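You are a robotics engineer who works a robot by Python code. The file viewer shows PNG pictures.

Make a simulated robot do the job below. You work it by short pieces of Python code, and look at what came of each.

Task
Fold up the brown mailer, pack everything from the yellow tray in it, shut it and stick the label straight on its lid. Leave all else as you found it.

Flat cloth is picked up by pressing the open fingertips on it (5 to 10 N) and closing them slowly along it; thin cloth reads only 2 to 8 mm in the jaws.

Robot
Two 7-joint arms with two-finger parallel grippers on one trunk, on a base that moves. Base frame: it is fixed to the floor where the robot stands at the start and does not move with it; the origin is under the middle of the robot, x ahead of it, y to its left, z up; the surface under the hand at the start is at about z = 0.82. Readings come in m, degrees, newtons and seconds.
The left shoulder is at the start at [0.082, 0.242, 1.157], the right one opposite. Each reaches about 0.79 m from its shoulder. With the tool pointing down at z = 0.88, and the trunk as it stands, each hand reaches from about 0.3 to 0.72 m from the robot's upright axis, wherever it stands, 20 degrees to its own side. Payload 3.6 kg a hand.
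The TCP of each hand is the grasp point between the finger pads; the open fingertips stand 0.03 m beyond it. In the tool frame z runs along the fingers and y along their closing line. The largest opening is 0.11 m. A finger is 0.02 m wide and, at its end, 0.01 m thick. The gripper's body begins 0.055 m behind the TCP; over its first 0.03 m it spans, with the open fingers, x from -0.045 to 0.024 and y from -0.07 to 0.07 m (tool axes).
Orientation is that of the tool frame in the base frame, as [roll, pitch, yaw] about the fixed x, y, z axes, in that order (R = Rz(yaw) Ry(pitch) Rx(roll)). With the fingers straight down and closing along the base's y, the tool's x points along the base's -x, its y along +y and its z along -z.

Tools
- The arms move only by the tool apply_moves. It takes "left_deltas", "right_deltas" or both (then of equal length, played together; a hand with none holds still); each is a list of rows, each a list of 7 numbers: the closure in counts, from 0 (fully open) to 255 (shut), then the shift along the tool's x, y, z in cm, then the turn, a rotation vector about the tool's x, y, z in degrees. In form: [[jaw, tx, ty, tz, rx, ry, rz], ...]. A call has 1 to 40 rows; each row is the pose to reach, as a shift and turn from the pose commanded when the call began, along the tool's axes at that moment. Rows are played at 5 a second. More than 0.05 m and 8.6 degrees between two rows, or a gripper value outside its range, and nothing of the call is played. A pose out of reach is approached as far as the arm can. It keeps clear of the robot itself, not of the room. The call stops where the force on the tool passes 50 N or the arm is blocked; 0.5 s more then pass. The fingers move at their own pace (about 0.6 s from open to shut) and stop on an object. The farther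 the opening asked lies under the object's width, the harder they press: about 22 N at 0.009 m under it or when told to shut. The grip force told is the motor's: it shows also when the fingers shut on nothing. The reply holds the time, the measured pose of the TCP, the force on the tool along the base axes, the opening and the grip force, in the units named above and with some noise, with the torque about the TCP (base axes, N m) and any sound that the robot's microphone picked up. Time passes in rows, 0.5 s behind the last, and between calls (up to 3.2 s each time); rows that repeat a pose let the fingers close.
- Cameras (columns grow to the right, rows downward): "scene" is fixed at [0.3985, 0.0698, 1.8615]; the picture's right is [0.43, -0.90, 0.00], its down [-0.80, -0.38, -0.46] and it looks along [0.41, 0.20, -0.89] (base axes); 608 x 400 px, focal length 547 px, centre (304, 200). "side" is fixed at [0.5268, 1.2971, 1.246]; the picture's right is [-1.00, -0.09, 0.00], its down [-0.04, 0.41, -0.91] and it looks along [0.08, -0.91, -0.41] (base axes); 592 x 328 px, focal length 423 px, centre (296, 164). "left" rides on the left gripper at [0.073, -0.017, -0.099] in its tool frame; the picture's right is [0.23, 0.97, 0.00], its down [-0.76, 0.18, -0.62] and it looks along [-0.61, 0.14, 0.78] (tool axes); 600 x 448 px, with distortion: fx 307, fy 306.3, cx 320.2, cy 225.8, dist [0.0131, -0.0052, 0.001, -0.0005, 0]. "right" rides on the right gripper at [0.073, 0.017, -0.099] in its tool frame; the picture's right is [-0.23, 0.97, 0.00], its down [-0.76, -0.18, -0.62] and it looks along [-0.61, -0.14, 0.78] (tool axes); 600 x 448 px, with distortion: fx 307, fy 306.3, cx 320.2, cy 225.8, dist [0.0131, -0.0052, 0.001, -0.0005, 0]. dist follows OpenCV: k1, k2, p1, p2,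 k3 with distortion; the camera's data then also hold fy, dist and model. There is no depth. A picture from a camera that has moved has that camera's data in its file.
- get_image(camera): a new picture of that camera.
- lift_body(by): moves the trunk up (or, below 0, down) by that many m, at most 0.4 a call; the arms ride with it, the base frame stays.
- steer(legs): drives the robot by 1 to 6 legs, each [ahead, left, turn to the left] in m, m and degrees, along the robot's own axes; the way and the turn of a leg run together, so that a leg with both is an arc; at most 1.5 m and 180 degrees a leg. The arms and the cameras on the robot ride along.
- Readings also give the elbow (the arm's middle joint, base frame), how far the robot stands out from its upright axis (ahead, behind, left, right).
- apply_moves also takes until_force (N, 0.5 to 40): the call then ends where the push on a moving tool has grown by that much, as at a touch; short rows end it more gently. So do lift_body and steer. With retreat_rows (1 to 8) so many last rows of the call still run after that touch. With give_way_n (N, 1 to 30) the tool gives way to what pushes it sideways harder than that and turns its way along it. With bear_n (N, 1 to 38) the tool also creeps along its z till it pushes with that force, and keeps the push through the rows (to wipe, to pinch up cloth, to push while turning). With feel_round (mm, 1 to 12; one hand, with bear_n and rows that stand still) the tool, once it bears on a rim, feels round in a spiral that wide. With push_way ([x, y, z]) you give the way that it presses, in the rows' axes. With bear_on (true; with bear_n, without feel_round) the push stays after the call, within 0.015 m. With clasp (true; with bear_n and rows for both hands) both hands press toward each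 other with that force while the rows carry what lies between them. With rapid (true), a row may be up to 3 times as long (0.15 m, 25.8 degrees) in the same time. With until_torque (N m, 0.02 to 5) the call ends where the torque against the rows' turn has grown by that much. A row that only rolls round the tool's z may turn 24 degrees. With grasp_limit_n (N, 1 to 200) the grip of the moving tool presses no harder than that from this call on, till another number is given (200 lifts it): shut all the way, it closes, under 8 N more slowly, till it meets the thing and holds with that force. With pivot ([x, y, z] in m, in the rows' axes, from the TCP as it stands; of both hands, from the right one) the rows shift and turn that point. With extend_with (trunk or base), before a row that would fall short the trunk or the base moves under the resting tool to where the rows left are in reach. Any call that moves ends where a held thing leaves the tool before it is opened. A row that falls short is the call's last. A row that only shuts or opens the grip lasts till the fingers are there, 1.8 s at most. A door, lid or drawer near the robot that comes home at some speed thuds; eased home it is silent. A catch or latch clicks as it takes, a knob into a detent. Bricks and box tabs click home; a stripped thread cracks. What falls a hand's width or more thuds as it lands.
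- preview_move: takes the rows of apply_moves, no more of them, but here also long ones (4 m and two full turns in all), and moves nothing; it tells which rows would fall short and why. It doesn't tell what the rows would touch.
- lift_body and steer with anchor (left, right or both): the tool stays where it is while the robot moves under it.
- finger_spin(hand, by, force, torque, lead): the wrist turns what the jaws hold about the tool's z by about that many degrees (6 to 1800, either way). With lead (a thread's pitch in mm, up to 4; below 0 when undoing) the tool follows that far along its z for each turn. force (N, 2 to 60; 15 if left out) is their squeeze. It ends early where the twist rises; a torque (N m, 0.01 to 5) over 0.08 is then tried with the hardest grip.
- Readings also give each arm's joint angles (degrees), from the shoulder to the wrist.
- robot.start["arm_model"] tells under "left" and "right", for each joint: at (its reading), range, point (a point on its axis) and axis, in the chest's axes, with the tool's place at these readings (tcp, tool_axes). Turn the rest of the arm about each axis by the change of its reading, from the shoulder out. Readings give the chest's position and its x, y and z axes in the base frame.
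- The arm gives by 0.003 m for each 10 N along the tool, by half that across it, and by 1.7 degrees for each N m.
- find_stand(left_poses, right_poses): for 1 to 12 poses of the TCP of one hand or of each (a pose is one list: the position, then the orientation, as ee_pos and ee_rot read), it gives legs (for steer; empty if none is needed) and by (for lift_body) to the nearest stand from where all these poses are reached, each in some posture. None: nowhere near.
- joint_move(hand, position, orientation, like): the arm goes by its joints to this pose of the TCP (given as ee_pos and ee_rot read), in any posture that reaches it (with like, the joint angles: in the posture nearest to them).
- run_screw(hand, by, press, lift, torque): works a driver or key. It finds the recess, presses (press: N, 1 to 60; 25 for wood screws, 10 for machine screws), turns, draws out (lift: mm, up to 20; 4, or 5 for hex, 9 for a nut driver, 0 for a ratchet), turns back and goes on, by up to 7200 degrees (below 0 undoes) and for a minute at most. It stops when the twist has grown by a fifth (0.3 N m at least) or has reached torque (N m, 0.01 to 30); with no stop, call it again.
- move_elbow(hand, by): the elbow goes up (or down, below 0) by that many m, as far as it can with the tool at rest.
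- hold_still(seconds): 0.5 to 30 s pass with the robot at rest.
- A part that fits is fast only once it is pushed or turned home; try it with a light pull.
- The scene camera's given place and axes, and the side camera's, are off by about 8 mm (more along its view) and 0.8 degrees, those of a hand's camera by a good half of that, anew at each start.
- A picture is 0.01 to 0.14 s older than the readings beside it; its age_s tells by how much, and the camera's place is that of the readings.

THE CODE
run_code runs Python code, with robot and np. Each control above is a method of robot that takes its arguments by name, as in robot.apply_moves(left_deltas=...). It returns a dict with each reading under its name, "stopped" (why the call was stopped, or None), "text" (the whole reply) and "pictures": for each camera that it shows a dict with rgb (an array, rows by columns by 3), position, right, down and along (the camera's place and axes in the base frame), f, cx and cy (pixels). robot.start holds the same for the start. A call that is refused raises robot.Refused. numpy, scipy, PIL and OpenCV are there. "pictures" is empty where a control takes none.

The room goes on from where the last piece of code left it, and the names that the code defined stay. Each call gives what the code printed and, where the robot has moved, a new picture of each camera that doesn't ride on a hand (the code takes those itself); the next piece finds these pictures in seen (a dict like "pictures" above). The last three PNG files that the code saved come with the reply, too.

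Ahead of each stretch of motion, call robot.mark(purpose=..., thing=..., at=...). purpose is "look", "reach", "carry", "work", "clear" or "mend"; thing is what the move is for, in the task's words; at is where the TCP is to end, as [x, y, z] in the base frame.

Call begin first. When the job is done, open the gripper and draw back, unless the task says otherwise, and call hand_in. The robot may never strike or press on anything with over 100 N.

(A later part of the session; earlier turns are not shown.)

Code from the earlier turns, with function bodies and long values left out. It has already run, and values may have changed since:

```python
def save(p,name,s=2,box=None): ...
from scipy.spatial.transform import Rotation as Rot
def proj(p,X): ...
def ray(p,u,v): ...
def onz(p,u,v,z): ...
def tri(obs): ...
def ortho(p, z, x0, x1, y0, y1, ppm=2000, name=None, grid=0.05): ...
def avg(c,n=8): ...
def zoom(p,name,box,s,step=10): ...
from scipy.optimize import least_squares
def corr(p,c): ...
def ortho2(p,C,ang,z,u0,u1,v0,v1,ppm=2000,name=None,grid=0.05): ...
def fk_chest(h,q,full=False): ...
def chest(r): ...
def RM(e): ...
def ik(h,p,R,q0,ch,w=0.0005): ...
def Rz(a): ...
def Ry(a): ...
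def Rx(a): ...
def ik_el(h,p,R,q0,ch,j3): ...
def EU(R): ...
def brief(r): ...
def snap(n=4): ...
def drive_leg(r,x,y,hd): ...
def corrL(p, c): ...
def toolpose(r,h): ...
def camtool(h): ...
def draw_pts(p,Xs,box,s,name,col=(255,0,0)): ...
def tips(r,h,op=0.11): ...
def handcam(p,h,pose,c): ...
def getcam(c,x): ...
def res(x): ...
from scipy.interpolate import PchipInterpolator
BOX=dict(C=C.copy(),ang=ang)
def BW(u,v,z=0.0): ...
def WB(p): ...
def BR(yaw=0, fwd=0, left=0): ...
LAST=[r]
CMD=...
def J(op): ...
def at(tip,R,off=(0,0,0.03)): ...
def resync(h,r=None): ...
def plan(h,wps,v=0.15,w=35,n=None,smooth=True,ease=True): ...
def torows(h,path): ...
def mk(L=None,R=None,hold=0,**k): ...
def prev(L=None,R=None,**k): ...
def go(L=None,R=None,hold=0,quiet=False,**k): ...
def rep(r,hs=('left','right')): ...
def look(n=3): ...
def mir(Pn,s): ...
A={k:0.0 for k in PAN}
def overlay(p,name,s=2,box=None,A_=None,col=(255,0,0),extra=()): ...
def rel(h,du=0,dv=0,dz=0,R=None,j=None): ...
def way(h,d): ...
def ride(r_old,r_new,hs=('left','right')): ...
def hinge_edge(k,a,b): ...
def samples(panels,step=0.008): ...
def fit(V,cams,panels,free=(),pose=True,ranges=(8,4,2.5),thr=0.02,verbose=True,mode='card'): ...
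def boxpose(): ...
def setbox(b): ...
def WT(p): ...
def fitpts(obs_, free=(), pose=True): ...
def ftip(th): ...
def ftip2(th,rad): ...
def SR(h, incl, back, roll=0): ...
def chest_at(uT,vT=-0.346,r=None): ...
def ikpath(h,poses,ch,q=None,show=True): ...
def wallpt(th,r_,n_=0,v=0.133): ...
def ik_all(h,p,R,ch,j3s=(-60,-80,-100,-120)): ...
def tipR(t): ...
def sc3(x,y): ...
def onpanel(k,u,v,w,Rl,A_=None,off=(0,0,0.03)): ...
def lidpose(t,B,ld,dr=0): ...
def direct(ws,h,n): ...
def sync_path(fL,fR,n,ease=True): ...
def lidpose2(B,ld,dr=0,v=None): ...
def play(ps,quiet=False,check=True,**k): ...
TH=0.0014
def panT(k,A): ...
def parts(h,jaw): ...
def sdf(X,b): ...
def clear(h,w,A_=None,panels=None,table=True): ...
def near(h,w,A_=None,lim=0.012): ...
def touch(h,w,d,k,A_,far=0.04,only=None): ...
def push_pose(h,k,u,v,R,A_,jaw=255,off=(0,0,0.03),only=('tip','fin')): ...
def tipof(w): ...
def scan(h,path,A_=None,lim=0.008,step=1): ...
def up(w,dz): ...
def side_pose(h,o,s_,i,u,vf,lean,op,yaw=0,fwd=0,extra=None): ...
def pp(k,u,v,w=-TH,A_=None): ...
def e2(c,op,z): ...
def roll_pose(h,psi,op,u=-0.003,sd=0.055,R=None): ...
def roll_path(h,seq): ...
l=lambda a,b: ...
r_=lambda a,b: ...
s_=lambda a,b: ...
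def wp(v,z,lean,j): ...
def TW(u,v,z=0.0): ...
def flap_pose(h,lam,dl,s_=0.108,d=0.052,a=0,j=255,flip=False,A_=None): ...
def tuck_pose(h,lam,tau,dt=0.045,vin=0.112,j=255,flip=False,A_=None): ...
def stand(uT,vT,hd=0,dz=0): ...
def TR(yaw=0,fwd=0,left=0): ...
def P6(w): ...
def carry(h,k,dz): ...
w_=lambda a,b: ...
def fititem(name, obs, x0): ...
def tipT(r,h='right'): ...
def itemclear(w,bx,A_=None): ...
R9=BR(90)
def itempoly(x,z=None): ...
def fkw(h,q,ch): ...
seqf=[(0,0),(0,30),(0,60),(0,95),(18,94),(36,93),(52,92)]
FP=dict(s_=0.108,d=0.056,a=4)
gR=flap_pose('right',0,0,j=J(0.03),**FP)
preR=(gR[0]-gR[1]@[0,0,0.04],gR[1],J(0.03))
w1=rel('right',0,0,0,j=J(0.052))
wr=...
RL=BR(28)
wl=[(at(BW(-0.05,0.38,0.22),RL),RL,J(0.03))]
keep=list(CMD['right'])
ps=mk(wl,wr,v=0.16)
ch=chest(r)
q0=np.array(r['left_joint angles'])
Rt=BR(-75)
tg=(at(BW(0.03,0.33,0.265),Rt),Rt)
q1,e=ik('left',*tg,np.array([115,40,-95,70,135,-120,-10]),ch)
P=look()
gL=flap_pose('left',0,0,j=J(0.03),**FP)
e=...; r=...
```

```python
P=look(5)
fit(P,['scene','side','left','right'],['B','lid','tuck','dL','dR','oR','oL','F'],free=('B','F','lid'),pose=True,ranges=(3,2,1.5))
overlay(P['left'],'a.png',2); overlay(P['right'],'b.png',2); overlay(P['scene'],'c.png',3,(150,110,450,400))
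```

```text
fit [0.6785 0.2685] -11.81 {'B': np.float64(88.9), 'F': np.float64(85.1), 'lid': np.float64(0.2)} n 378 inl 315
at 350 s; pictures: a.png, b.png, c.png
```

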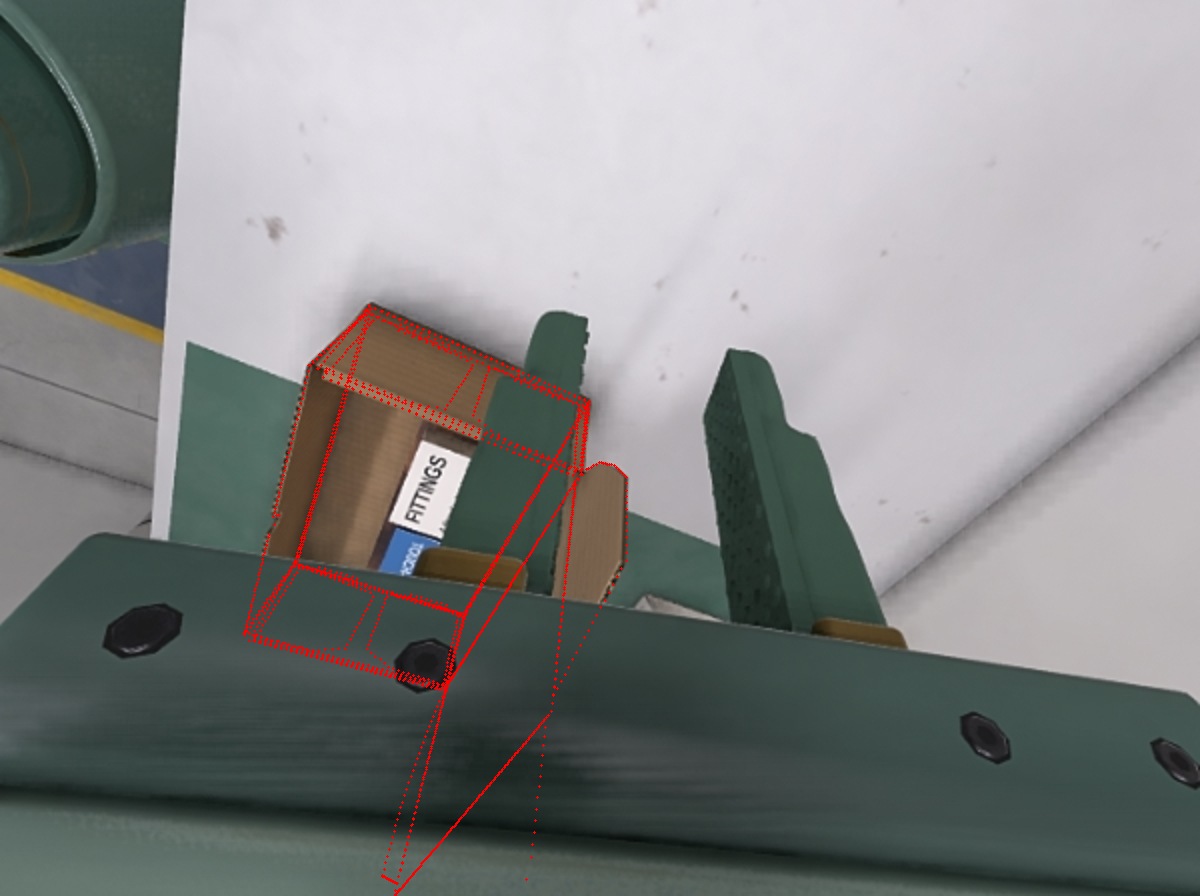

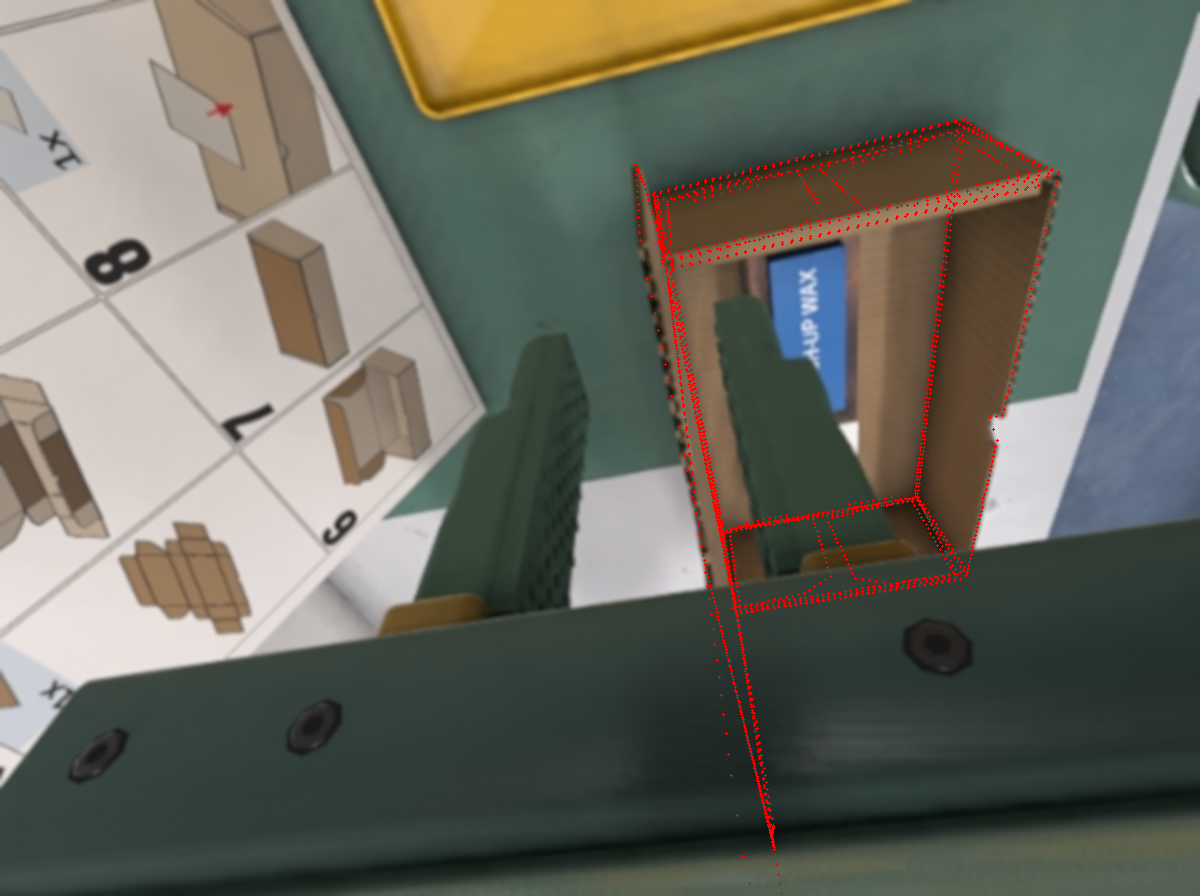

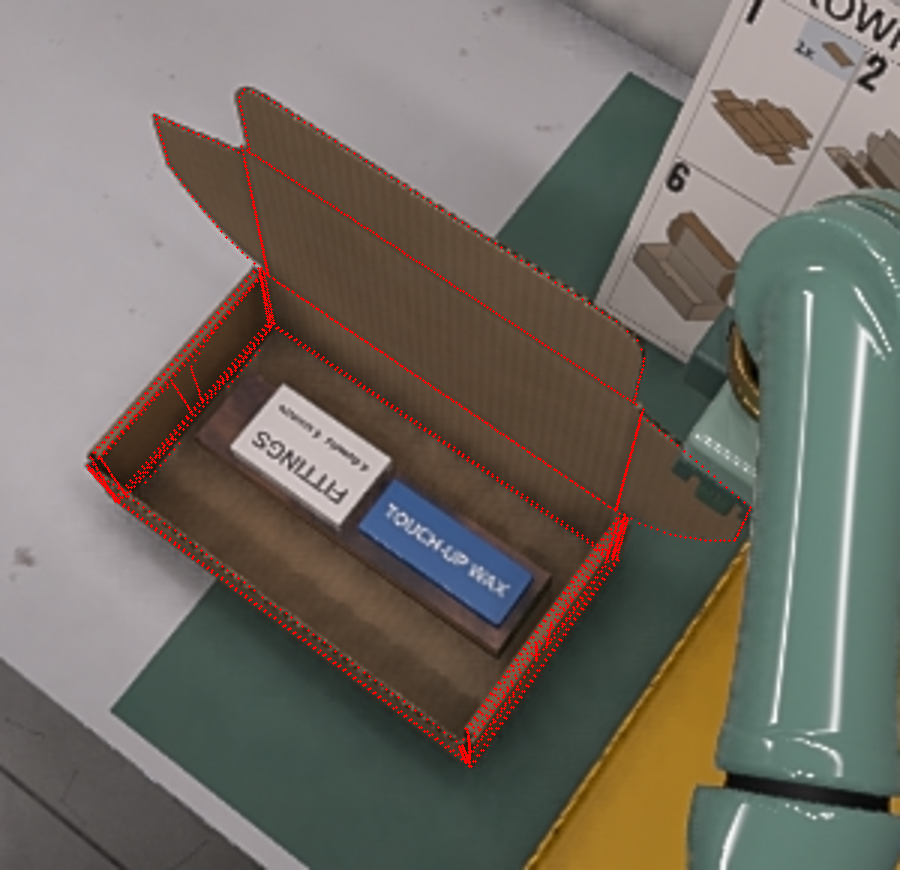

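```python
A['lid']=0; resync('right')
gL=flap_pose('left',0,0,j=J(0.022),**FP); gR=flap_pose('right',0,0,j=J(0.022),**FP)
preL=(gL[0]-gL[1]@[0,0,0.04],gL[1],J(0.03))
pl=plan('left',[(preL[0]+Rz(BOX['ang'])@[-0.004,0.012,0.012],preL[1],preL[2]),(gL[0]-gL[1]@[0,0,0.03],gL[1],J(0.03)),gL],v=0.12)
pr=plan('right',[gR],n=4); pr=[tuple(CMD['right'])]*(len(pl)-4)+pr
scan('left',pl,lim=0.007); scan('right',pr,lim=0.007)
robot.mark(purpose='reach',thing='dust flaps of the mailer',at=list(gL[0]))
r=play({'left':pl+[(gL[0],gL[1],255)],'right':pr+[(gR[0],gR[1],255)]})
assert not r['stopped'] and 0.001<r['left_opening']<0.005 and 0.001<r['right_opening']<0.005
n=15; s=np.arange(1,n+1)/n; s=0.7*s+0.3*(3*s*s-2*s**3)
ps={h:[flap_pose(h,0,95*k,**FP) for k in s] for h in ['left','right']}
robot.mark(purpose='work',thing='dust flaps of the mailer',at=list(ps['left'][-1][0]))
r=play(ps); A.update(dL=95,dR=95)
P=look(); overlay(P['left'],'a.png',2); overlay(P['right'],'b.png',2); overlay(P['scene'],'c.png',3,(150,110,450,400))
```

```text
t 352.4 stopped: None
  left tip(uvz) [0.0862 0.195  0.1882] err mm [ 0.6  1.1 -1.4] deg 0.1 F [ 1.  -0.4  0.4] T [-0.01 -0.13  0.04] op 0.0021 g 21.8 q [ 107.   22.  -90.   46.  137. -119.  -25.]
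  right tip(uvz) [ 0.0868 -0.1948  0.1899] err mm [ 1.2 -0.7  0.3] deg 0.4 F [-0.4  0.   0.6] T [ 0.02 -0.06  0.03] op 0.0022 g 22.1 q [ 106.   15.  -85.   45.  134. -120.  -18.]
  > left joints allow a turn about the tool's z of: [160.0, -210.0]
  > right joints allow a turn about the tool's z of: [200.0, -170.0]
t 355.9 stopped: None
  left tip(uvz) [0.0285 0.1331 0.1906] err mm [-1.2 -0.   0. ] deg 0.3 F [ 0.1 -2.4  0.1] T [ 0.03  0.1  -0.17] op 0.0025 g 21.7 q [ 121.   25. -112.   75.  139.  -98.   80.]
  right tip(uvz) [ 0.0307 -0.1329  0.1902] err mm [ 1.   0.3 -0.4] deg 0.5 F [ 0.8  1.6 -0.3] T [-0.01 -0.02  0.19] op 0.0023 g 21.8 q [ 119.   16. -108.   70.  140. -100.   86.]
  > left joints allow a turn about the tool's z of: [290.0, -110.0]
  > right joints allow a turn about the tool's z of: [100.0, -290.0]
at 356 s; pictures: scene, side, a.png, b.png, c.png
```

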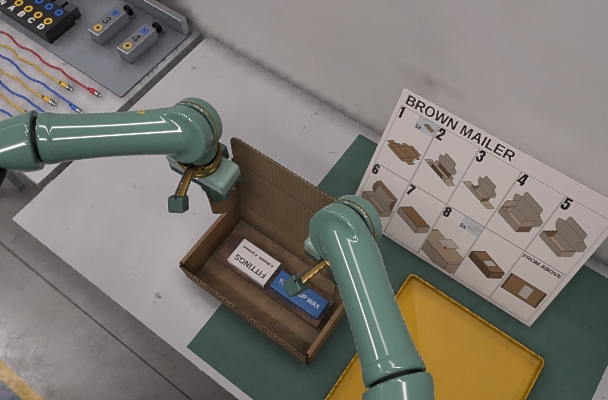

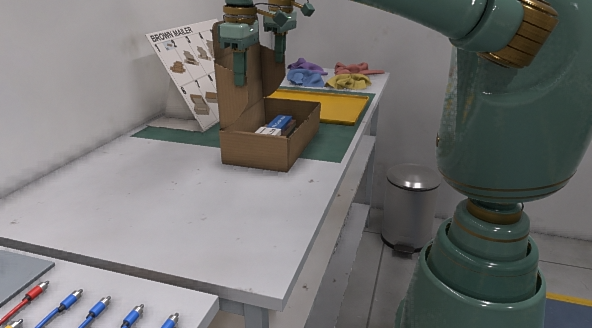

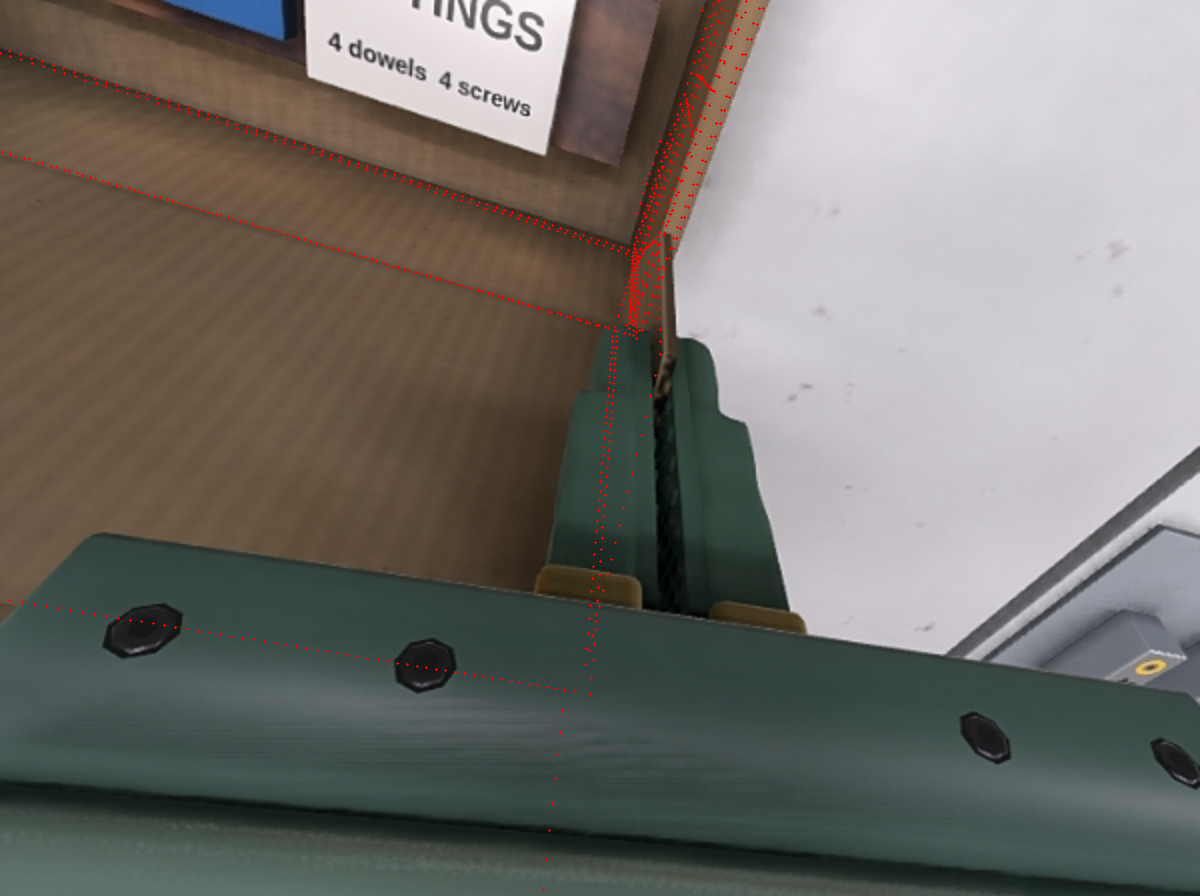

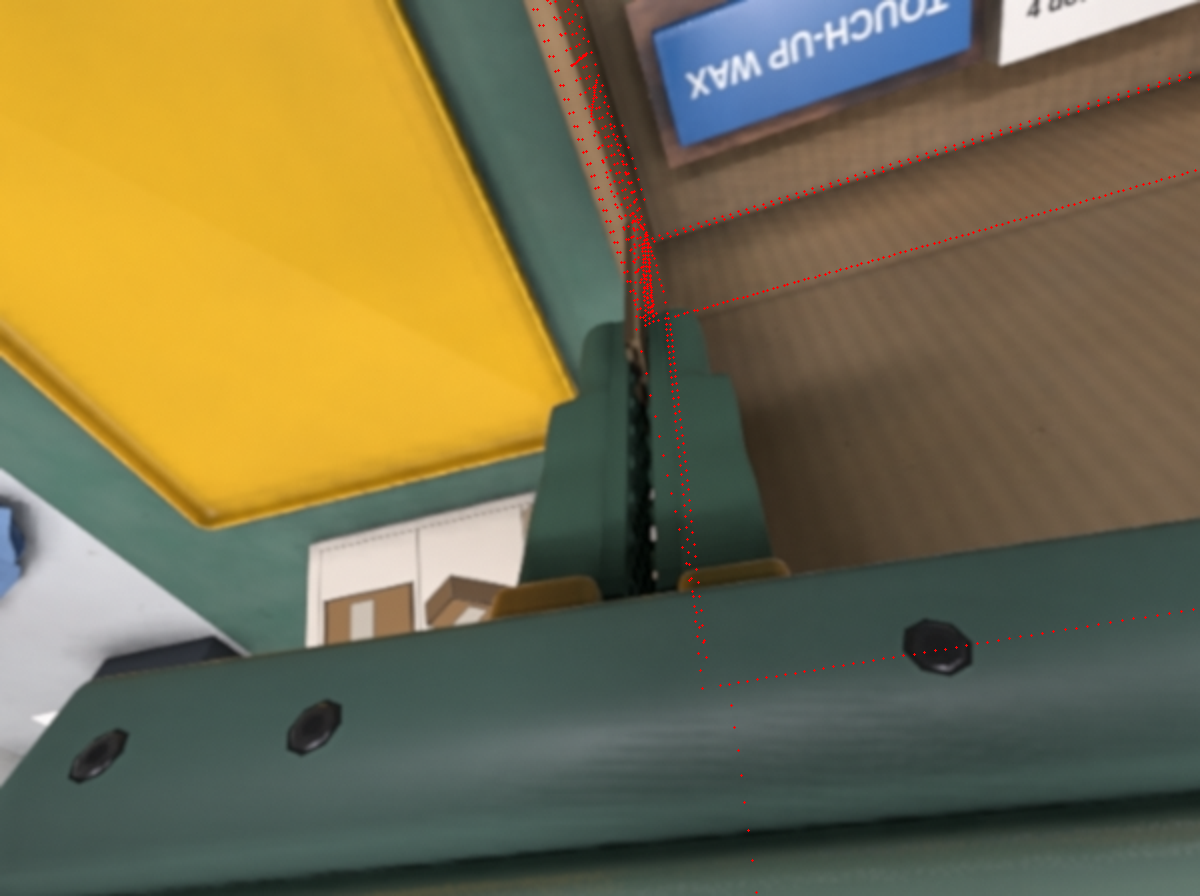

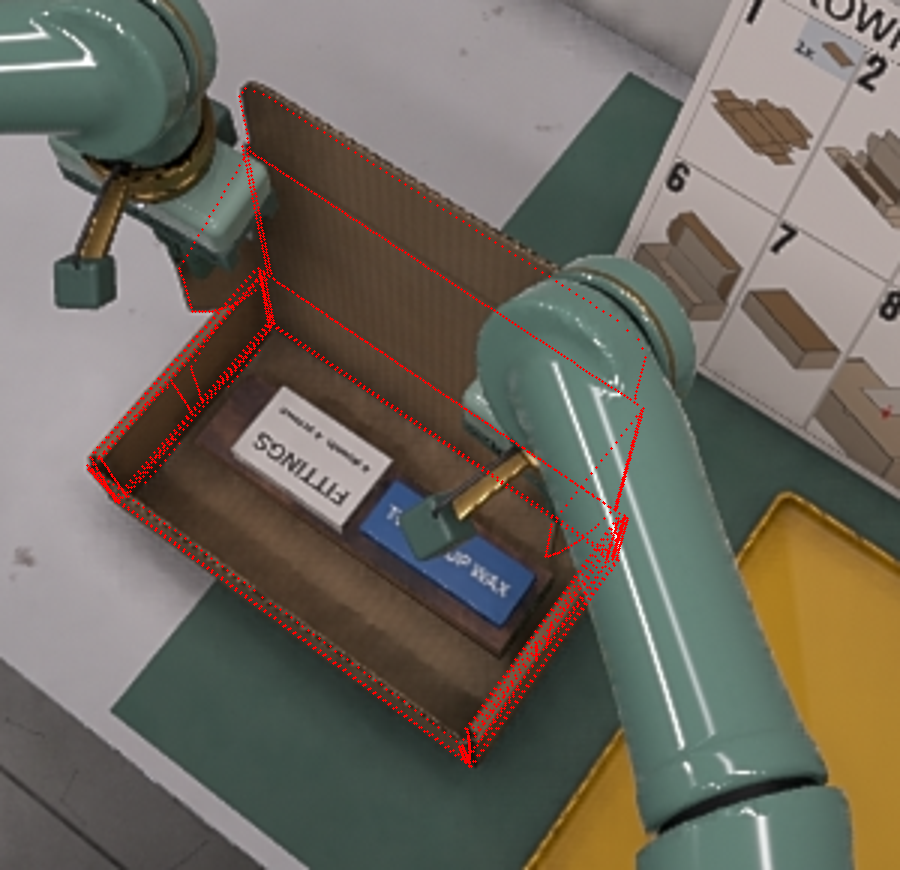

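```python
n=11; s=np.arange(1,n+1)/n; s=0.7*s+0.3*(3*s*s-2*s**3); B0=A['B']
def Ak(k): return {**A,'B':B0+(90.2-B0)*min(1,k*2.5)}
ps={h:[flap_pose(h,52*k,95-2.5*k,A_=Ak(k),**FP) for k in s] for h in ['left','right']}
print(near('left',(*ps['left'][-1][:2],J(0.003)),{**Ak(1),'lid':52,'dL':92.5},0.015))
robot.mark(purpose='work',thing='lid of the mailer',at=list(ps['left'][-1][0]))
r=play(ps,until_force=10)
if not r['stopped']: A.update(B=90.2,lid=52,dL=92.5,dR=92.5)
P=look(); overlay(P['left'],'a.png',2); overlay(P['side'],'b.png',4,(170,30,380,190)); overlay(P['scene'],'c.png',3,(150,110,450,400))
```

```text
tip-/dL:0 tip+/dL:0 fin-/dL:3 fin+/dL:3 tip+/oL:12 tip+/sL:12 tip+/iL:12 tip-/sL:14 tip-/iL:14 box/tuck:15
t 361.9 stopped: None
  left tip(uvz) [-0.038   0.1347  0.1047] err mm [-0.  -0.9  1.1] deg 0.5 F [ 1.1 -3.8  0.9] T [ 0.29 -0.08 -0.1 ] op 0.0025 g 22.0 q [ 108.   41. -123.  134.   46.  -96.  143.]
  right tip(uvz) [-0.0376 -0.1368  0.1037] err mm [ 0.3 -1.3  0.1] deg 0.6 F [0.5 2.2 0.5] T [-0.25 -0.    0.09] op 0.0025 g 21.9 q [ 109.   26. -123.  129.   56. -103.  154.]
  > left joints allow a turn about the tool's z of: [330.0, -130.0]
  > right joints allow a turn about the tool's z of: [120.0, -340.0]
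at 362 s; pictures: scene, side, a.png, b.png, c.png
```

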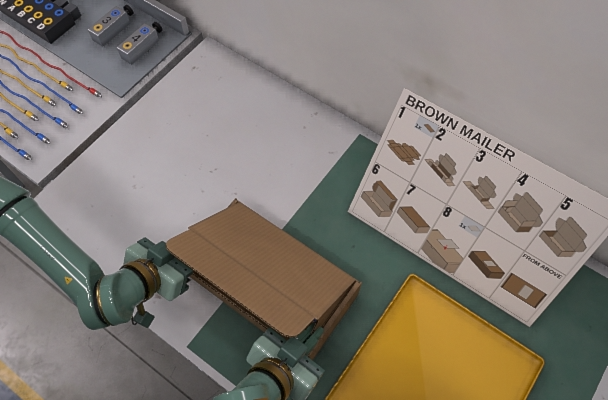

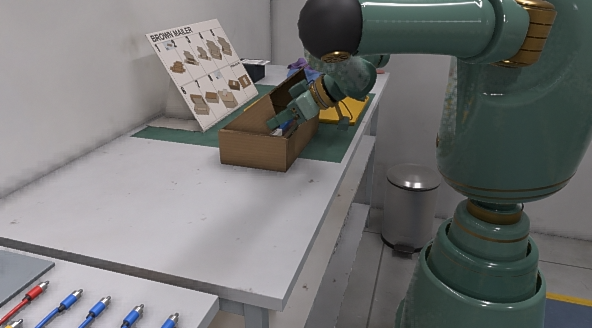

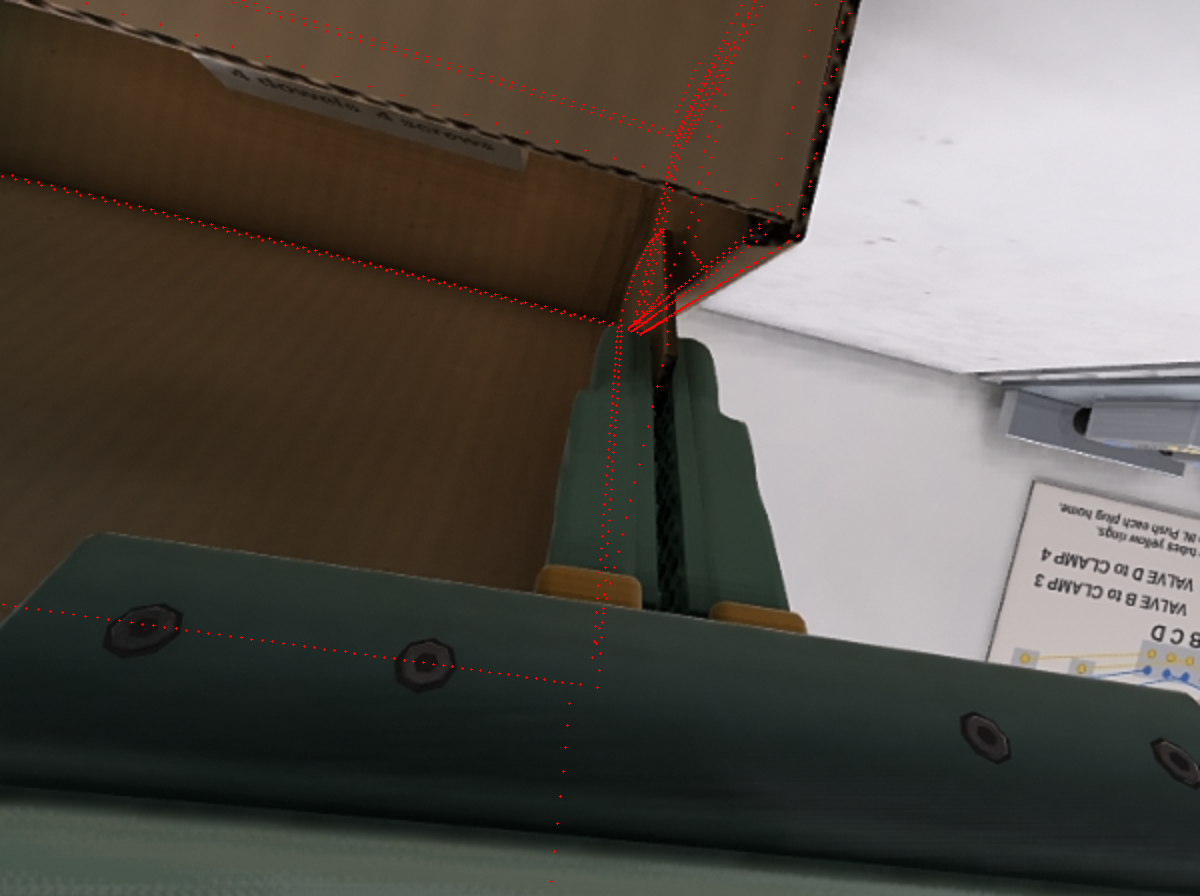

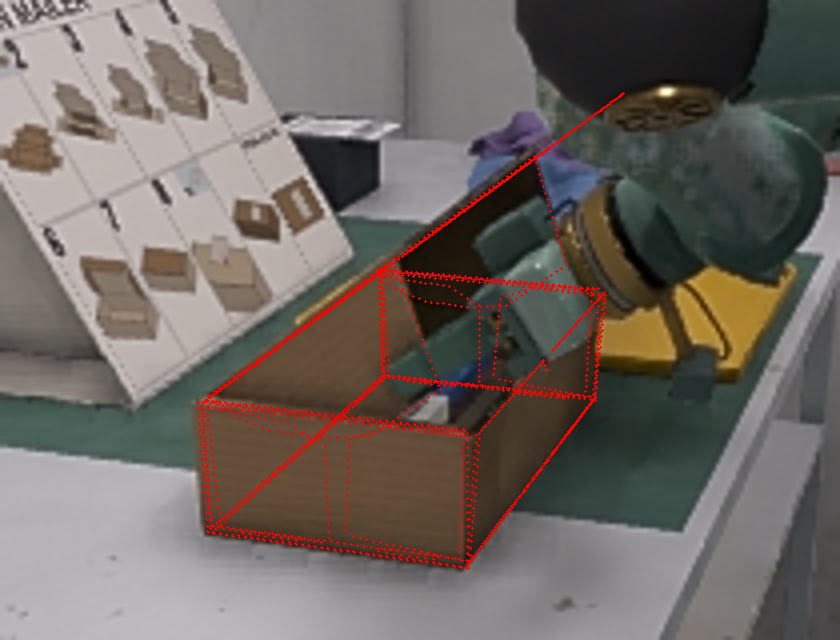

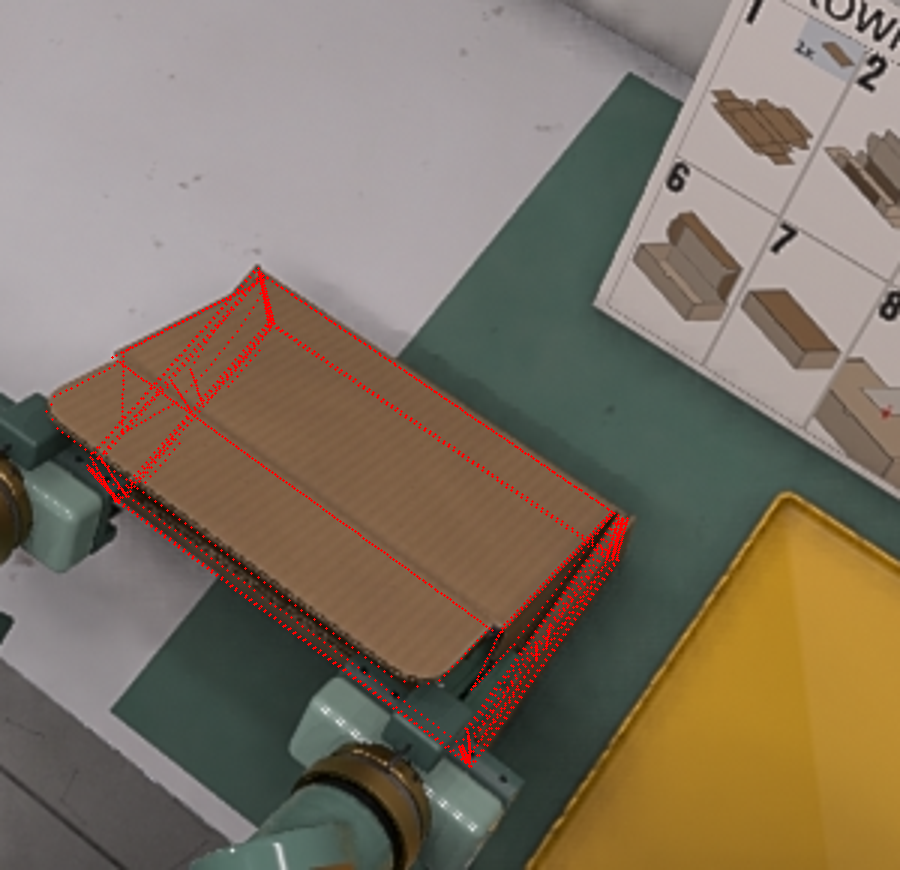

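```python
ch=chest(LAST[0]); h='right'
TK=dict(dt=0.046,vin=0.112)
for x in [(52,0),(55,50),(62,95),(70,101)]:
    print(x); ik_all(h,*tuck_pose(h,*x,**TK)[:2],ch,j3s=(-80,-100,-120))
    A_={**A,'lid':x[0],'tuck':x[1]}; w=tuck_pose(h,*x,j=J(0.003),**TK); print('  ',tipof(w),near(h,w,A_,0.02),'tuck tip',np.round(pp('tuck',0.399,0,-TH,A_),4))
print('front top',pp('F',-0.164,0.1,0))
q0=np.array(LAST[0]['right_joint angles'])
_,_,pts_=fk_chest(h,q0,True); print([np.round(WB(ch[0]+ch[1]@p),3) for p in pts_])
```

```text
(52, 0)
    [  75.   56.  -80.  102. -175.  -51. -140.] - el [-0.3  -0.52  0.25]
    [ 75.  56. -80. 102. -21.  51.  13.] OK el [-0.3  -0.52  0.25]
    [  90.   56. -100.  102. -158.  -51. -153.] OK el [-0.28 -0.52  0.29]
    [  90.   56. -100.  102.   -5.   51.   -0.] OK el [-0.28 -0.52  0.29]
    [ 104.   53. -120.  102.   10.   54.  -14.] OK el [-0.27 -0.51  0.34]
    [ 104.   53. -120.  102. -141.  -54. -165.] OK el [-0.27 -0.51  0.34]
   [-0.08  -0.112  0.207] tip+/tuck:0 tip-/tuck:0 fin+/tuck:9 fin-/tuck:9 tuck tip [-0.1032  0.      0.225 ]
(55, 50)
    [ 68.  55. -80. 101. -22.  52. -47.] OK el [-0.3  -0.52  0.23]
    [  68.   55.  -80.  101. -174.  -52.  161.] - el [-0.3  -0.52  0.23]
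    [  83.   55. -100.  101.   -5.   52.  -60.] OK el [-0.29 -0.52  0.27]
    [  83.   55. -100.  101. -158.  -52.  147.] OK el [-0.29 -0.52  0.27]
    [  98.   52. -120.  101.   10.   55.  -74.] OK el [-0.27 -0.51  0.31]
    [  98.   52. -120.  101. -140.  -55.  135.] OK el [-0.27 -0.51  0.31]
   [-0.093 -0.112  0.16 ] tip-/tuck:0 tip+/tuck:0 fin-/tuck:9 fin+/tuck:9 tuck tip [-0.1212  0.      0.1527]
(62, 95)
    [  64.   50.  -80.   91.  -24.   58. -105.] OK el [-0.29 -0.5   0.21]
    [  64.   50.  -80.   91. -173.  -58.  106.] - el [-0.29 -0.5   0.21]
    [  78.   50. -100.   91.   -7.   58. -118.] OK el [-0.27 -0.5   0.25]
    [  78.   50. -100.   91. -156.  -58.   93.] OK el [-0.27 -0.5   0.25]
    [  91.   47. -120.   91.    9.   61. -131.] OK el [-0.25 -0.49  0.29]
    [  91.   47. -120.   91. -138.  -61.   82.] OK el [-0.25 -0.49  0.29]
   [-0.077 -0.112  0.113] tip-/tuck:0 tip+/tuck:0 tip+/dR:3 fin+/dR:4 fin-/tuck:9 fin+/tuck:9 fin+/sR:13 fin+/oR:13 fin+/iR:13 tip-/dR:16 tip+/sR:16 tip+/iR:16 fin+/eFR:16 fin-/dR:17 tip+/oR:17 tuck tip [-0.088   0.      0.0866]
(70, 101)
    [  62.   48.  -80.   87.  -24.   60. -122.] OK el [-0.29 -0.49  0.2 ]
    [  62.   48.  -80.   87. -172.  -60.   90.] - el [-0.29 -0.49  0.2 ]
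    [  75.   48. -100.   87.   -7.   60. -135.] OK el [-0.27 -0.49  0.23]
    [  75.   48. -100.   87. -155.  -60.   77.] OK el [-0.27 -0.49  0.23]
    [  88.   45. -120.   87.    9.   64. -148.] OK el [-0.25 -0.48  0.27]
    [  88.   45. -120.   87. -137.  -64.   66.] OK el [-0.25 -0.48  0.27]
   [-0.075 -0.112  0.09 ] fin+/oR:-6 fin+/sR:-6 fin-/oR:-4 fin+/eFR:-3 fin-/sR:-3 tip+/sR:-2 tip-/sR:-2 tip+/iR:-2 tip-/iR:-2 fin-/F:-1 tip+/dR:-1 fin-/eFR:-0 fin+/iR:-0 fin-/iR:-0 tip-/tuck:0 tip+/tuck:0 tip-/F:1 tip+/eFR:2 tip-/eFR:2 fin+/dR:4 tip+/oR:5 tip-/oR:5 fin-/tuck:9 fin+/tuck:9 fin+/F:12 tip+/F:13 tip-/dR:13 fin-/dR:13 tuck tip [-0.0794  0.      0.0613]
front top [-0.08755331  0.1         0.08042372]
[array([-0.479, -0.21 ,  0.335]), array([-0.479, -0.278,  0.335]), array([-0.395, -0.319,  0.348]), array([-0.187, -0.391,  0.365]), array([-0.179, -0.307,  0.317]), array([-0.221, -0.138,  0.227]), array([-0.175, -0.138,  0.196])]
at 362 s; pictures: none, as the robot has not moved
```

```python
TK=dict(dt=0.043,vin=0.112); h='right'
w_open=(CMD[h][0].copy(),CMD[h][1],J(0.012))
wd=(CMD[h][0]-CMD[h][1]@[0,0,0.042],CMD[h][1],J(0.014))
gT=tuck_pose(h,52,0,j=J(0.025),**TK); preT=(gT[0]-gT[1]@[0,0,0.045],gT[1],J(0.03))
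qa,_=ik(h,wd[0],wd[1],q0,ch); qb,_=ik_el(h,preT[0],preT[1],np.array([90,58,-100,100,-5,50,0.]),ch,-108); print(np.round(qa),np.round(qb))
print('total turn',np.degrees(Rot.from_matrix(wd[1].T@preT[1]).magnitude()))
ta=WB(wd[0]+wd[1]@[0,0,.03]); tb=WB(preT[0]+preT[1]@[0,0,.03]); print(ta,tb)
N=19; s=np.arange(N+1)/N
tipc=PchipInterpolator([0,0.2,0.5,0.8,1],np.array([ta,ta+[-0.014,-0.028,0.008],[-0.09,-0.20,0.165],tb+[-0.003,-0.025,-0.008],tb]))(s)
def unpack(x): return np.vstack([qa,x.reshape(N-1,7),qb])
def f(x):
    Q=unpack(x); F=[fkw(h,q,ch) for q in Q]
    e=[(WB(p+R@[0,0,.03])-t)*300 for (p,R),t in zip(F[1:-1],tipc[1:-1])]
    rot=[np.degrees(Rot.from_matrix(a[1].T@b[1]).as_rotvec())*0.6 for a,b in zip(F,F[1:])]
    return np.r_[np.ravel(e),np.ravel(rot),(np.diff(Q,axis=0)*[.3,.3,1.5,.3,.5,.4,.3]).ravel()]
o=least_squares(f,(qa+(qb-qa)*s[1:-1,None]).ravel(),max_nfev=25); Q=unpack(o.x)
swing=[(*fkw(h,q,ch),J(0.014+0.016*k)) for q,k in zip(Q,s)]
# remove the small model offset at both ends
for i,(q,w) in enumerate(zip(Q,swing)): print(np.round(q),tipof(w),round(np.degrees(Rot.from_matrix(swing[max(i-1,0)][1].T@w[1]).magnitude()),1),near(h,w,lim=0.02)[:60])
```

```text
[ 112.   24. -121.  136.   65. -113.  163.] [  95.   60. -108.  100.   -5.   60.   -6.]
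total turn 119.23894082897132
[-0.07281623 -0.13542952  0.12695351] [-0.07790104 -0.157       0.20540672]
[ 112.   24. -121.  136.   65. -113.  163.] [-0.073 -0.135  0.127] 0.0 tip-/dR:16 tip+/dR:16 box/tuck:18
[ 111.   31. -121.  139.   58. -106.  152.] [-0.077 -0.143  0.128] 5.8 tip+/dR:19
[ 111.   37. -120.  142.   52.  -99.  141.] [-0.082 -0.151  0.13 ] 5.7 
[ 110.   43. -119.  143.   47.  -91.  130.] [-0.085 -0.158  0.133] 5.6 
[ 109.   49. -119.  144.   42.  -83.  119.] [-0.087 -0.165  0.136] 5.5 
[ 108.   55. -118.  145.   37.  -74.  108.] [-0.088 -0.173  0.14 ] 5.5 
[ 107.   61. -117.  145.   33.  -65.   97.] [-0.088 -0.181  0.145] 5.5 
[ 107.   67. -117.  145.   29.  -55.   86.] [-0.089 -0.189  0.15 ] 5.7 
[ 106.   72. -116.  144.   25.  -45.   77.] [-0.089 -0.195  0.156] 6.0 
[ 105.   75. -115.  142.   22.  -35.   67.] [-0.09  -0.199  0.162] 6.4 
[ 104.   78. -114.  140.   19.  -24.   59.] [-0.09  -0.199  0.168] 6.7 
[ 103.   79. -114.  137.   16.  -14.   51.] [-0.088 -0.198  0.174] 7.0 
[ 102.   79. -113.  133.   14.   -4.   43.] [-0.087 -0.195  0.181] 7.3 
[ 101.   78. -112.  129.   11.    6.   36.] [-0.085 -0.191  0.187] 7.4 
[ 101.   76. -111.  125.    9.   15.   29.] [-0.083 -0.187  0.193] 7.5 
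[ 100.   74. -111.  120.    6.   25.   22.] [-0.081 -0.183  0.197] 7.6 
[  99.   71. -110.  115.    4.   34.   15.] [-0.08  -0.178  0.2  ] 7.6 
[  97.   68. -109.  110.    1.   43.    8.] [-0.079 -0.172  0.202] 7.7 
[  96.   64. -109.  105.   -2.   52.    1.] [-0.078 -0.165  0.204] 7.7 
[  95.   60. -108.  100.   -5.   60.   -6.] [-0.078 -0.157  0.205] 7.7
at 362 s; pictures: none, as the robot has not moved
```

```python
wd=(CMD[h][0]-CMD[h][1]@[0,0,0.038],CMD[h][1],J(0.014)); qa,_=ik(h,wd[0],wd[1],q0,ch); ta=WB(wd[0]+wd[1]@[0,0,.03])
tipc=PchipInterpolator([0,0.2,0.5,0.8,1],np.array([ta,ta+[-0.002,-0.035,0.006],[-0.06,-0.195,0.16],tb+[0.003,-0.022,-0.010],tb]))(s)
def f2(x): return np.r_[f(x),np.maximum(unpack(x)[:,3]-137,0)*1.5]
o=least_squares(f2,(qa+(qb-qa)*s[1:-1,None]).ravel(),max_nfev=25); Q=unpack(o.x)
swing=[(*fkw(h,q,ch),J(0.014+0.016*k)) for q,k in zip(Q,s)]
for i,(q,w) in enumerate(zip(Q,swing)): print(np.round(q),tipof(w),round(np.degrees(Rot.from_matrix(swing[max(i-1,0)][1].T@w[1]).magnitude()),1),near(h,w,lim=0.02)[:60])
lead=[w_open]+[(CMD[h][0]-CMD[h][1]@[0,0,d],CMD[h][1],J(0.013)) for d in (0.008,0.023)]
scan(h,lead,lim=0.006)
print(robot.preview_move(right_deltas=torows(h,lead+swing))['text'])
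roll=[tuck_pose(h,52+15*k,100*k,**TK) for k in np.linspace(0,1,15)]
print(robot.preview_move(right_deltas=torows(h,lead+swing+roll))['text'])
```

```text
[ 111.   25. -121.  136.   64. -112.  162.] [-0.069 -0.135  0.125] 0.0 tip-/dR:12 tip+/dR:12 box/tuck:17
[ 113.   31. -121.  137.   60. -102.  149.] [-0.07  -0.146  0.125] 6.0 tip+/dR:11 box/tuck:14 tip-/dR:19
[ 114.   37. -120.  138.   57.  -92.  136.] [-0.068 -0.155  0.126] 5.9 tip+/dR:11 box/tuck:16
[ 114.   43. -119.  138.   54.  -82.  123.] [-0.067 -0.163  0.127] 5.9 tip+/dR:14
[ 113.   49. -119.  138.   51.  -72.  110.] [-0.066 -0.17   0.13 ] 6.1 tip+/dR:20
[ 113.   55. -118.  138.   47.  -63.   99.] [-0.066 -0.177  0.133] 6.2 
[ 111.   60. -117.  138.   43.  -54.   88.] [-0.065 -0.183  0.139] 6.4 
[ 110.   65. -117.  137.   38.  -45.   79.] [-0.064 -0.188  0.145] 6.6 
[ 108.   68. -116.  136.   34.  -36.   70.] [-0.062 -0.192  0.151] 6.7 
[ 107.   71. -115.  134.   30.  -27.   62.] [-0.06  -0.194  0.157] 6.9 
[ 105.   73. -115.  132.   26.  -18.   54.] [-0.06  -0.195  0.163] 7.1 
[ 104.   74. -114.  130.   23.   -9.   46.] [-0.062 -0.193  0.17 ] 7.3 
[ 102.   74. -113.  127.   19.    0.   39.] [-0.065 -0.191  0.177] 7.5 
[ 101.   74. -112.  125.   16.    9.   33.] [-0.069 -0.187  0.184] 7.6 
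[ 100.   73. -112.  121.   12.   18.   26.] [-0.072 -0.184  0.19 ] 7.6 
[  99.   72. -111.  118.    9.   27.   20.] [-0.074 -0.18   0.195] 7.6 
[  98.   70. -110.  114.    6.   36.   13.] [-0.076 -0.175  0.198] 7.6 
[  97.   67. -109.  109.    2.   44.    7.] [-0.077 -0.17   0.201] 7.7 
[  96.   63. -109.  104.   -1.   52.    1.] [-0.078 -0.164  0.204] 7.7 
[  95.   60. -108.  100.   -5.   60.   -6.] [-0.078 -0.157  0.205] 7.7 
  row 0 [-0.038 -0.136  0.104] tip-/dR:5 tip+/dR:5 fin-/dR:6 fin+/dR:6
  row 1 [-0.045 -0.136  0.108] tip-/dR:5 tip+/dR:5
  row 2 [-0.057 -0.135  0.116] tip-/dR:5 tip+/dR:5
every row is in reach
right hand would fall short: row 36, 37, 38 (row 36: joint 5, 6 at its end (1 is at the shoulder); short by 0.002 m and 68.0 degrees; another posture of the arm reaches the last pose; with extend_with the robot looks for a place from which the rows are in reach)
at 362 s; pictures: scene, side
```

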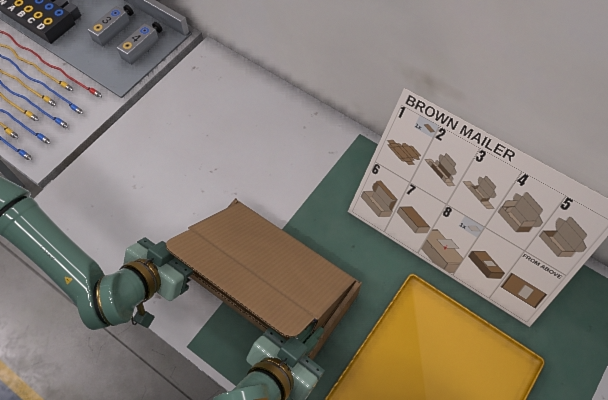

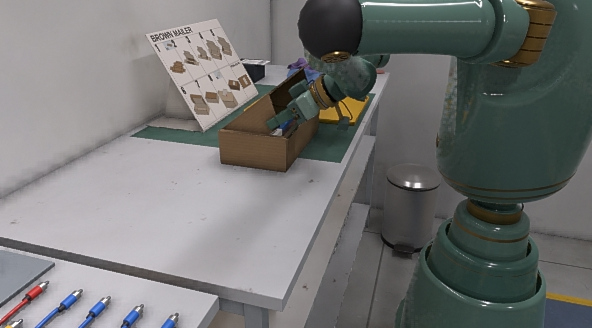

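```python
preT=(gT[0]-gT[1]@[0,0,0.05],gT[1],J(0.03)); qb,_=ik_el(h,preT[0],preT[1],np.array([90,58,-100,100,-5,50,0.]),ch,-105)
for k in (2,4,5):
    print('from row',k)
    for t in np.linspace(0,1,9):
        w=(*fkw(h,Q[k]+(qb-Q[k])*t,ch),J(0.03)); print('  ',tipof(w),near(h,w,lim=0.04)[:60])
```

```text
from row 2
   [-0.068 -0.155  0.126] tip+/dR:11 box/tuck:16 body/tuck:31 tip-/dR:33 tip+/sR:35 ti
   [-0.055 -0.126  0.117] tip-/dR:2 box/tuck:3 fin-/dR:17 tip+/dR:21 body/tuck:24 tip-
   [-0.043 -0.101  0.121] box/tuck:-9 fin-/dR:-6 tip-/dR:-3 body/tuck:12 fin-/lid:22 f
   [-0.033 -0.083  0.134] box/tuck:-10 fin-/dR:-5 body/tuck:-2 fin-/lid:1 fin-/tuck:4 
   [-0.028 -0.077  0.151] fin-/lid:-9 fin-/dR:-8 tip-/lid:-7 body/tuck:-5 box/tuck:-5 
   [-0.031 -0.082  0.17 ] fin+/tuck:2 tip+/tuck:3 tip+/lid:3 fin-/lid:3 fin-/dR:3 tip-
   [-0.04  -0.099  0.185] tip+/tuck:0 fin+/tuck:0 tip+/lid:7 fin+/lid:13 fin-/lid:13 f
   [-0.056 -0.126  0.197] tip+/tuck:5 tip+/lid:17 tip-/tuck:18 tip-/lid:19 fin+/tuck:2
   [-0.078 -0.162  0.205] tip+/tuck:32 tip-/tuck:32
from row 4
   [-0.066 -0.17   0.13 ] tip+/dR:18 box/tuck:34 body/tuck:35 tip+/oR:39 tip+/sR:39
   [-0.052 -0.143  0.133] tip+/dR:8 tip-/dR:15 box/tuck:18 body/tuck:24 fin+/dR:28 fin
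   [-0.04  -0.122  0.143] tip-/dR:-6 tip-/lid:6 fin-/dR:8 fin-/lid:10 box/tuck:12 body
   [-0.032 -0.108  0.157] tip-/dR:-6 tip-/lid:-6 fin-/lid:-2 fin-/dR:-2 fin+/tuck:7 fi
   [-0.03  -0.102  0.171] fin+/tuck:-0 tip+/tuck:0 tip+/lid:0 fin-/lid:3 fin-/dR:3 tip
   [-0.035 -0.105  0.185] fin+/tuck:-3 tip+/tuck:-3 tip+/lid:3 fin+/lid:11 fin-/lid:14
   [-0.045 -0.117  0.195] tip+/tuck:-2 fin+/tuck:7 tip+/lid:8 fin+/lid:17 tip-/lid:20 
   [-0.06  -0.136  0.201] tip+/tuck:4 tip+/lid:20 tip-/tuck:20 tip-/lid:24 tip+/dR:28 
   [-0.078 -0.162  0.205] tip+/tuck:32 tip-/tuck:32
from row 5
   [-0.066 -0.177  0.133] tip+/dR:24
   [-0.051 -0.152  0.14 ] tip+/dR:7 tip-/dR:23 tip+/lid:30 tip-/lid:30 tip+/tuck:31 fi
   [-0.04  -0.134  0.151] tip-/dR:2 tip-/lid:3 tip+/dR:9 fin+/tuck:16 tip+/tuck:16 tip
   [-0.034 -0.121  0.164] tip-/dR:-4 tip-/lid:-4 fin+/tuck:5 tip+/lid:6 tip+/tuck:6 fi
   [-0.033 -0.116  0.177] tip+/tuck:-1 fin+/tuck:-1 tip+/lid:2 tip-/lid:8 tip-/dR:8 fi
   [-0.038 -0.117  0.189] tip+/tuck:-3 fin+/tuck:3 tip+/lid:4 fin+/lid:14 tip+/dR:17 t
   [-0.048 -0.126  0.197] tip+/tuck:-2 tip+/lid:10 fin+/tuck:16 tip+/dR:20 tip-/lid:21
   [-0.061 -0.141  0.202] tip+/tuck:7 tip+/lid:22 tip-/tuck:22 tip-/lid:26 tip+/dR:29 
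   [-0.078 -0.162  0.205] tip+/tuck:32 tip-/tuck:32
at 362 s; pictures: none, as the robot has not moved
```

```python
def bump(w,dv): return (w[0]+Rz(BOX['ang'])@[0,dv,0],w[1],w[2])
path=lead+[bump(w,-0.0015*i) for i,w in enumerate(swing[:9])]
robot.mark(purpose='reach',thing='tuck flap of the mailer',at=list(gT[0]))
r=play({'right':path})
ch=chest(r); qs=np.array(r['right_joint angles'])
preT=(gT[0]-gT[1]@[0,0,0.06],gT[1],J(0.03)); qb,_=ik_el(h,preT[0],preT[1],np.array([90,58,-100,100,-5,50,0.]),ch,-105); print(np.round(qb))
for t in np.linspace(0,1,9):
    w=(*fkw(h,qs+(qb-qs)*t,ch),J(0.03)); print('  ',tipof(w),near(h,w,lim=0.05)[:60])
P=look(); overlay(P['right'],'a.png',2)
```

```text
t 365.3 stopped: None
  left tip(uvz) [-0.0383  0.135   0.1048] err mm [-0.4 -0.6  1.2] deg 0.3 F [ 1.  -1.4  2.9] T [ 0.2  -0.12  0.  ] op 0.0023 g 21.7 q [ 108.   41. -123.  134.   46.  -96.  143.]
  right tip(uvz) [-0.0613 -0.2059  0.1507] err mm [ 0.5 -1.6 -0.3] deg 0.7 F [ 0.1 -0.5  0. ] T [ 0.   -0.02 -0.01] op 0.0212 g 0.0 q [ 115.   71. -123.  135.   34.  -31.   67.]
  > right joints allow a turn about the tool's z of: [120.0, -260.0]
[  93.   62. -105.   99.   -8.   63.   -4.]
   [-0.062 -0.208  0.151] 
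   [-0.051 -0.192  0.161] tip+/dR:43 tip+/lid:43 tip+/tuck:46
   [-0.045 -0.179  0.172] tip+/lid:30 tip+/tuck:33 tip+/dR:34 tip-/lid:45 tip-/dR:45
   [-0.043 -0.169  0.181] tip+/lid:24 tip+/tuck:24 tip+/dR:29 tip-/lid:37 tip-/dR:38 t
   [-0.044 -0.162  0.189] tip+/tuck:20 tip+/lid:22 tip+/dR:27 tip-/lid:34 tip-/dR:34 t
   [-0.05  -0.159  0.196] tip+/tuck:19 tip+/lid:23 tip+/dR:28 tip-/lid:32 tip-/dR:33 t
   [-0.057 -0.159  0.2  ] tip+/tuck:23 tip+/lid:28 tip-/lid:33 tip+/dR:33 tip-/tuck:36
   [-0.067 -0.164  0.204] tip+/tuck:30 tip-/tuck:36 tip+/lid:37 tip-/lid:39 tip+/dR:43
   [-0.078 -0.172  0.205] tip-/tuck:41 tip+/tuck:41 tip-/lid:49 tip+/lid:49
at 365 s; pictures: scene, side, a.png
```

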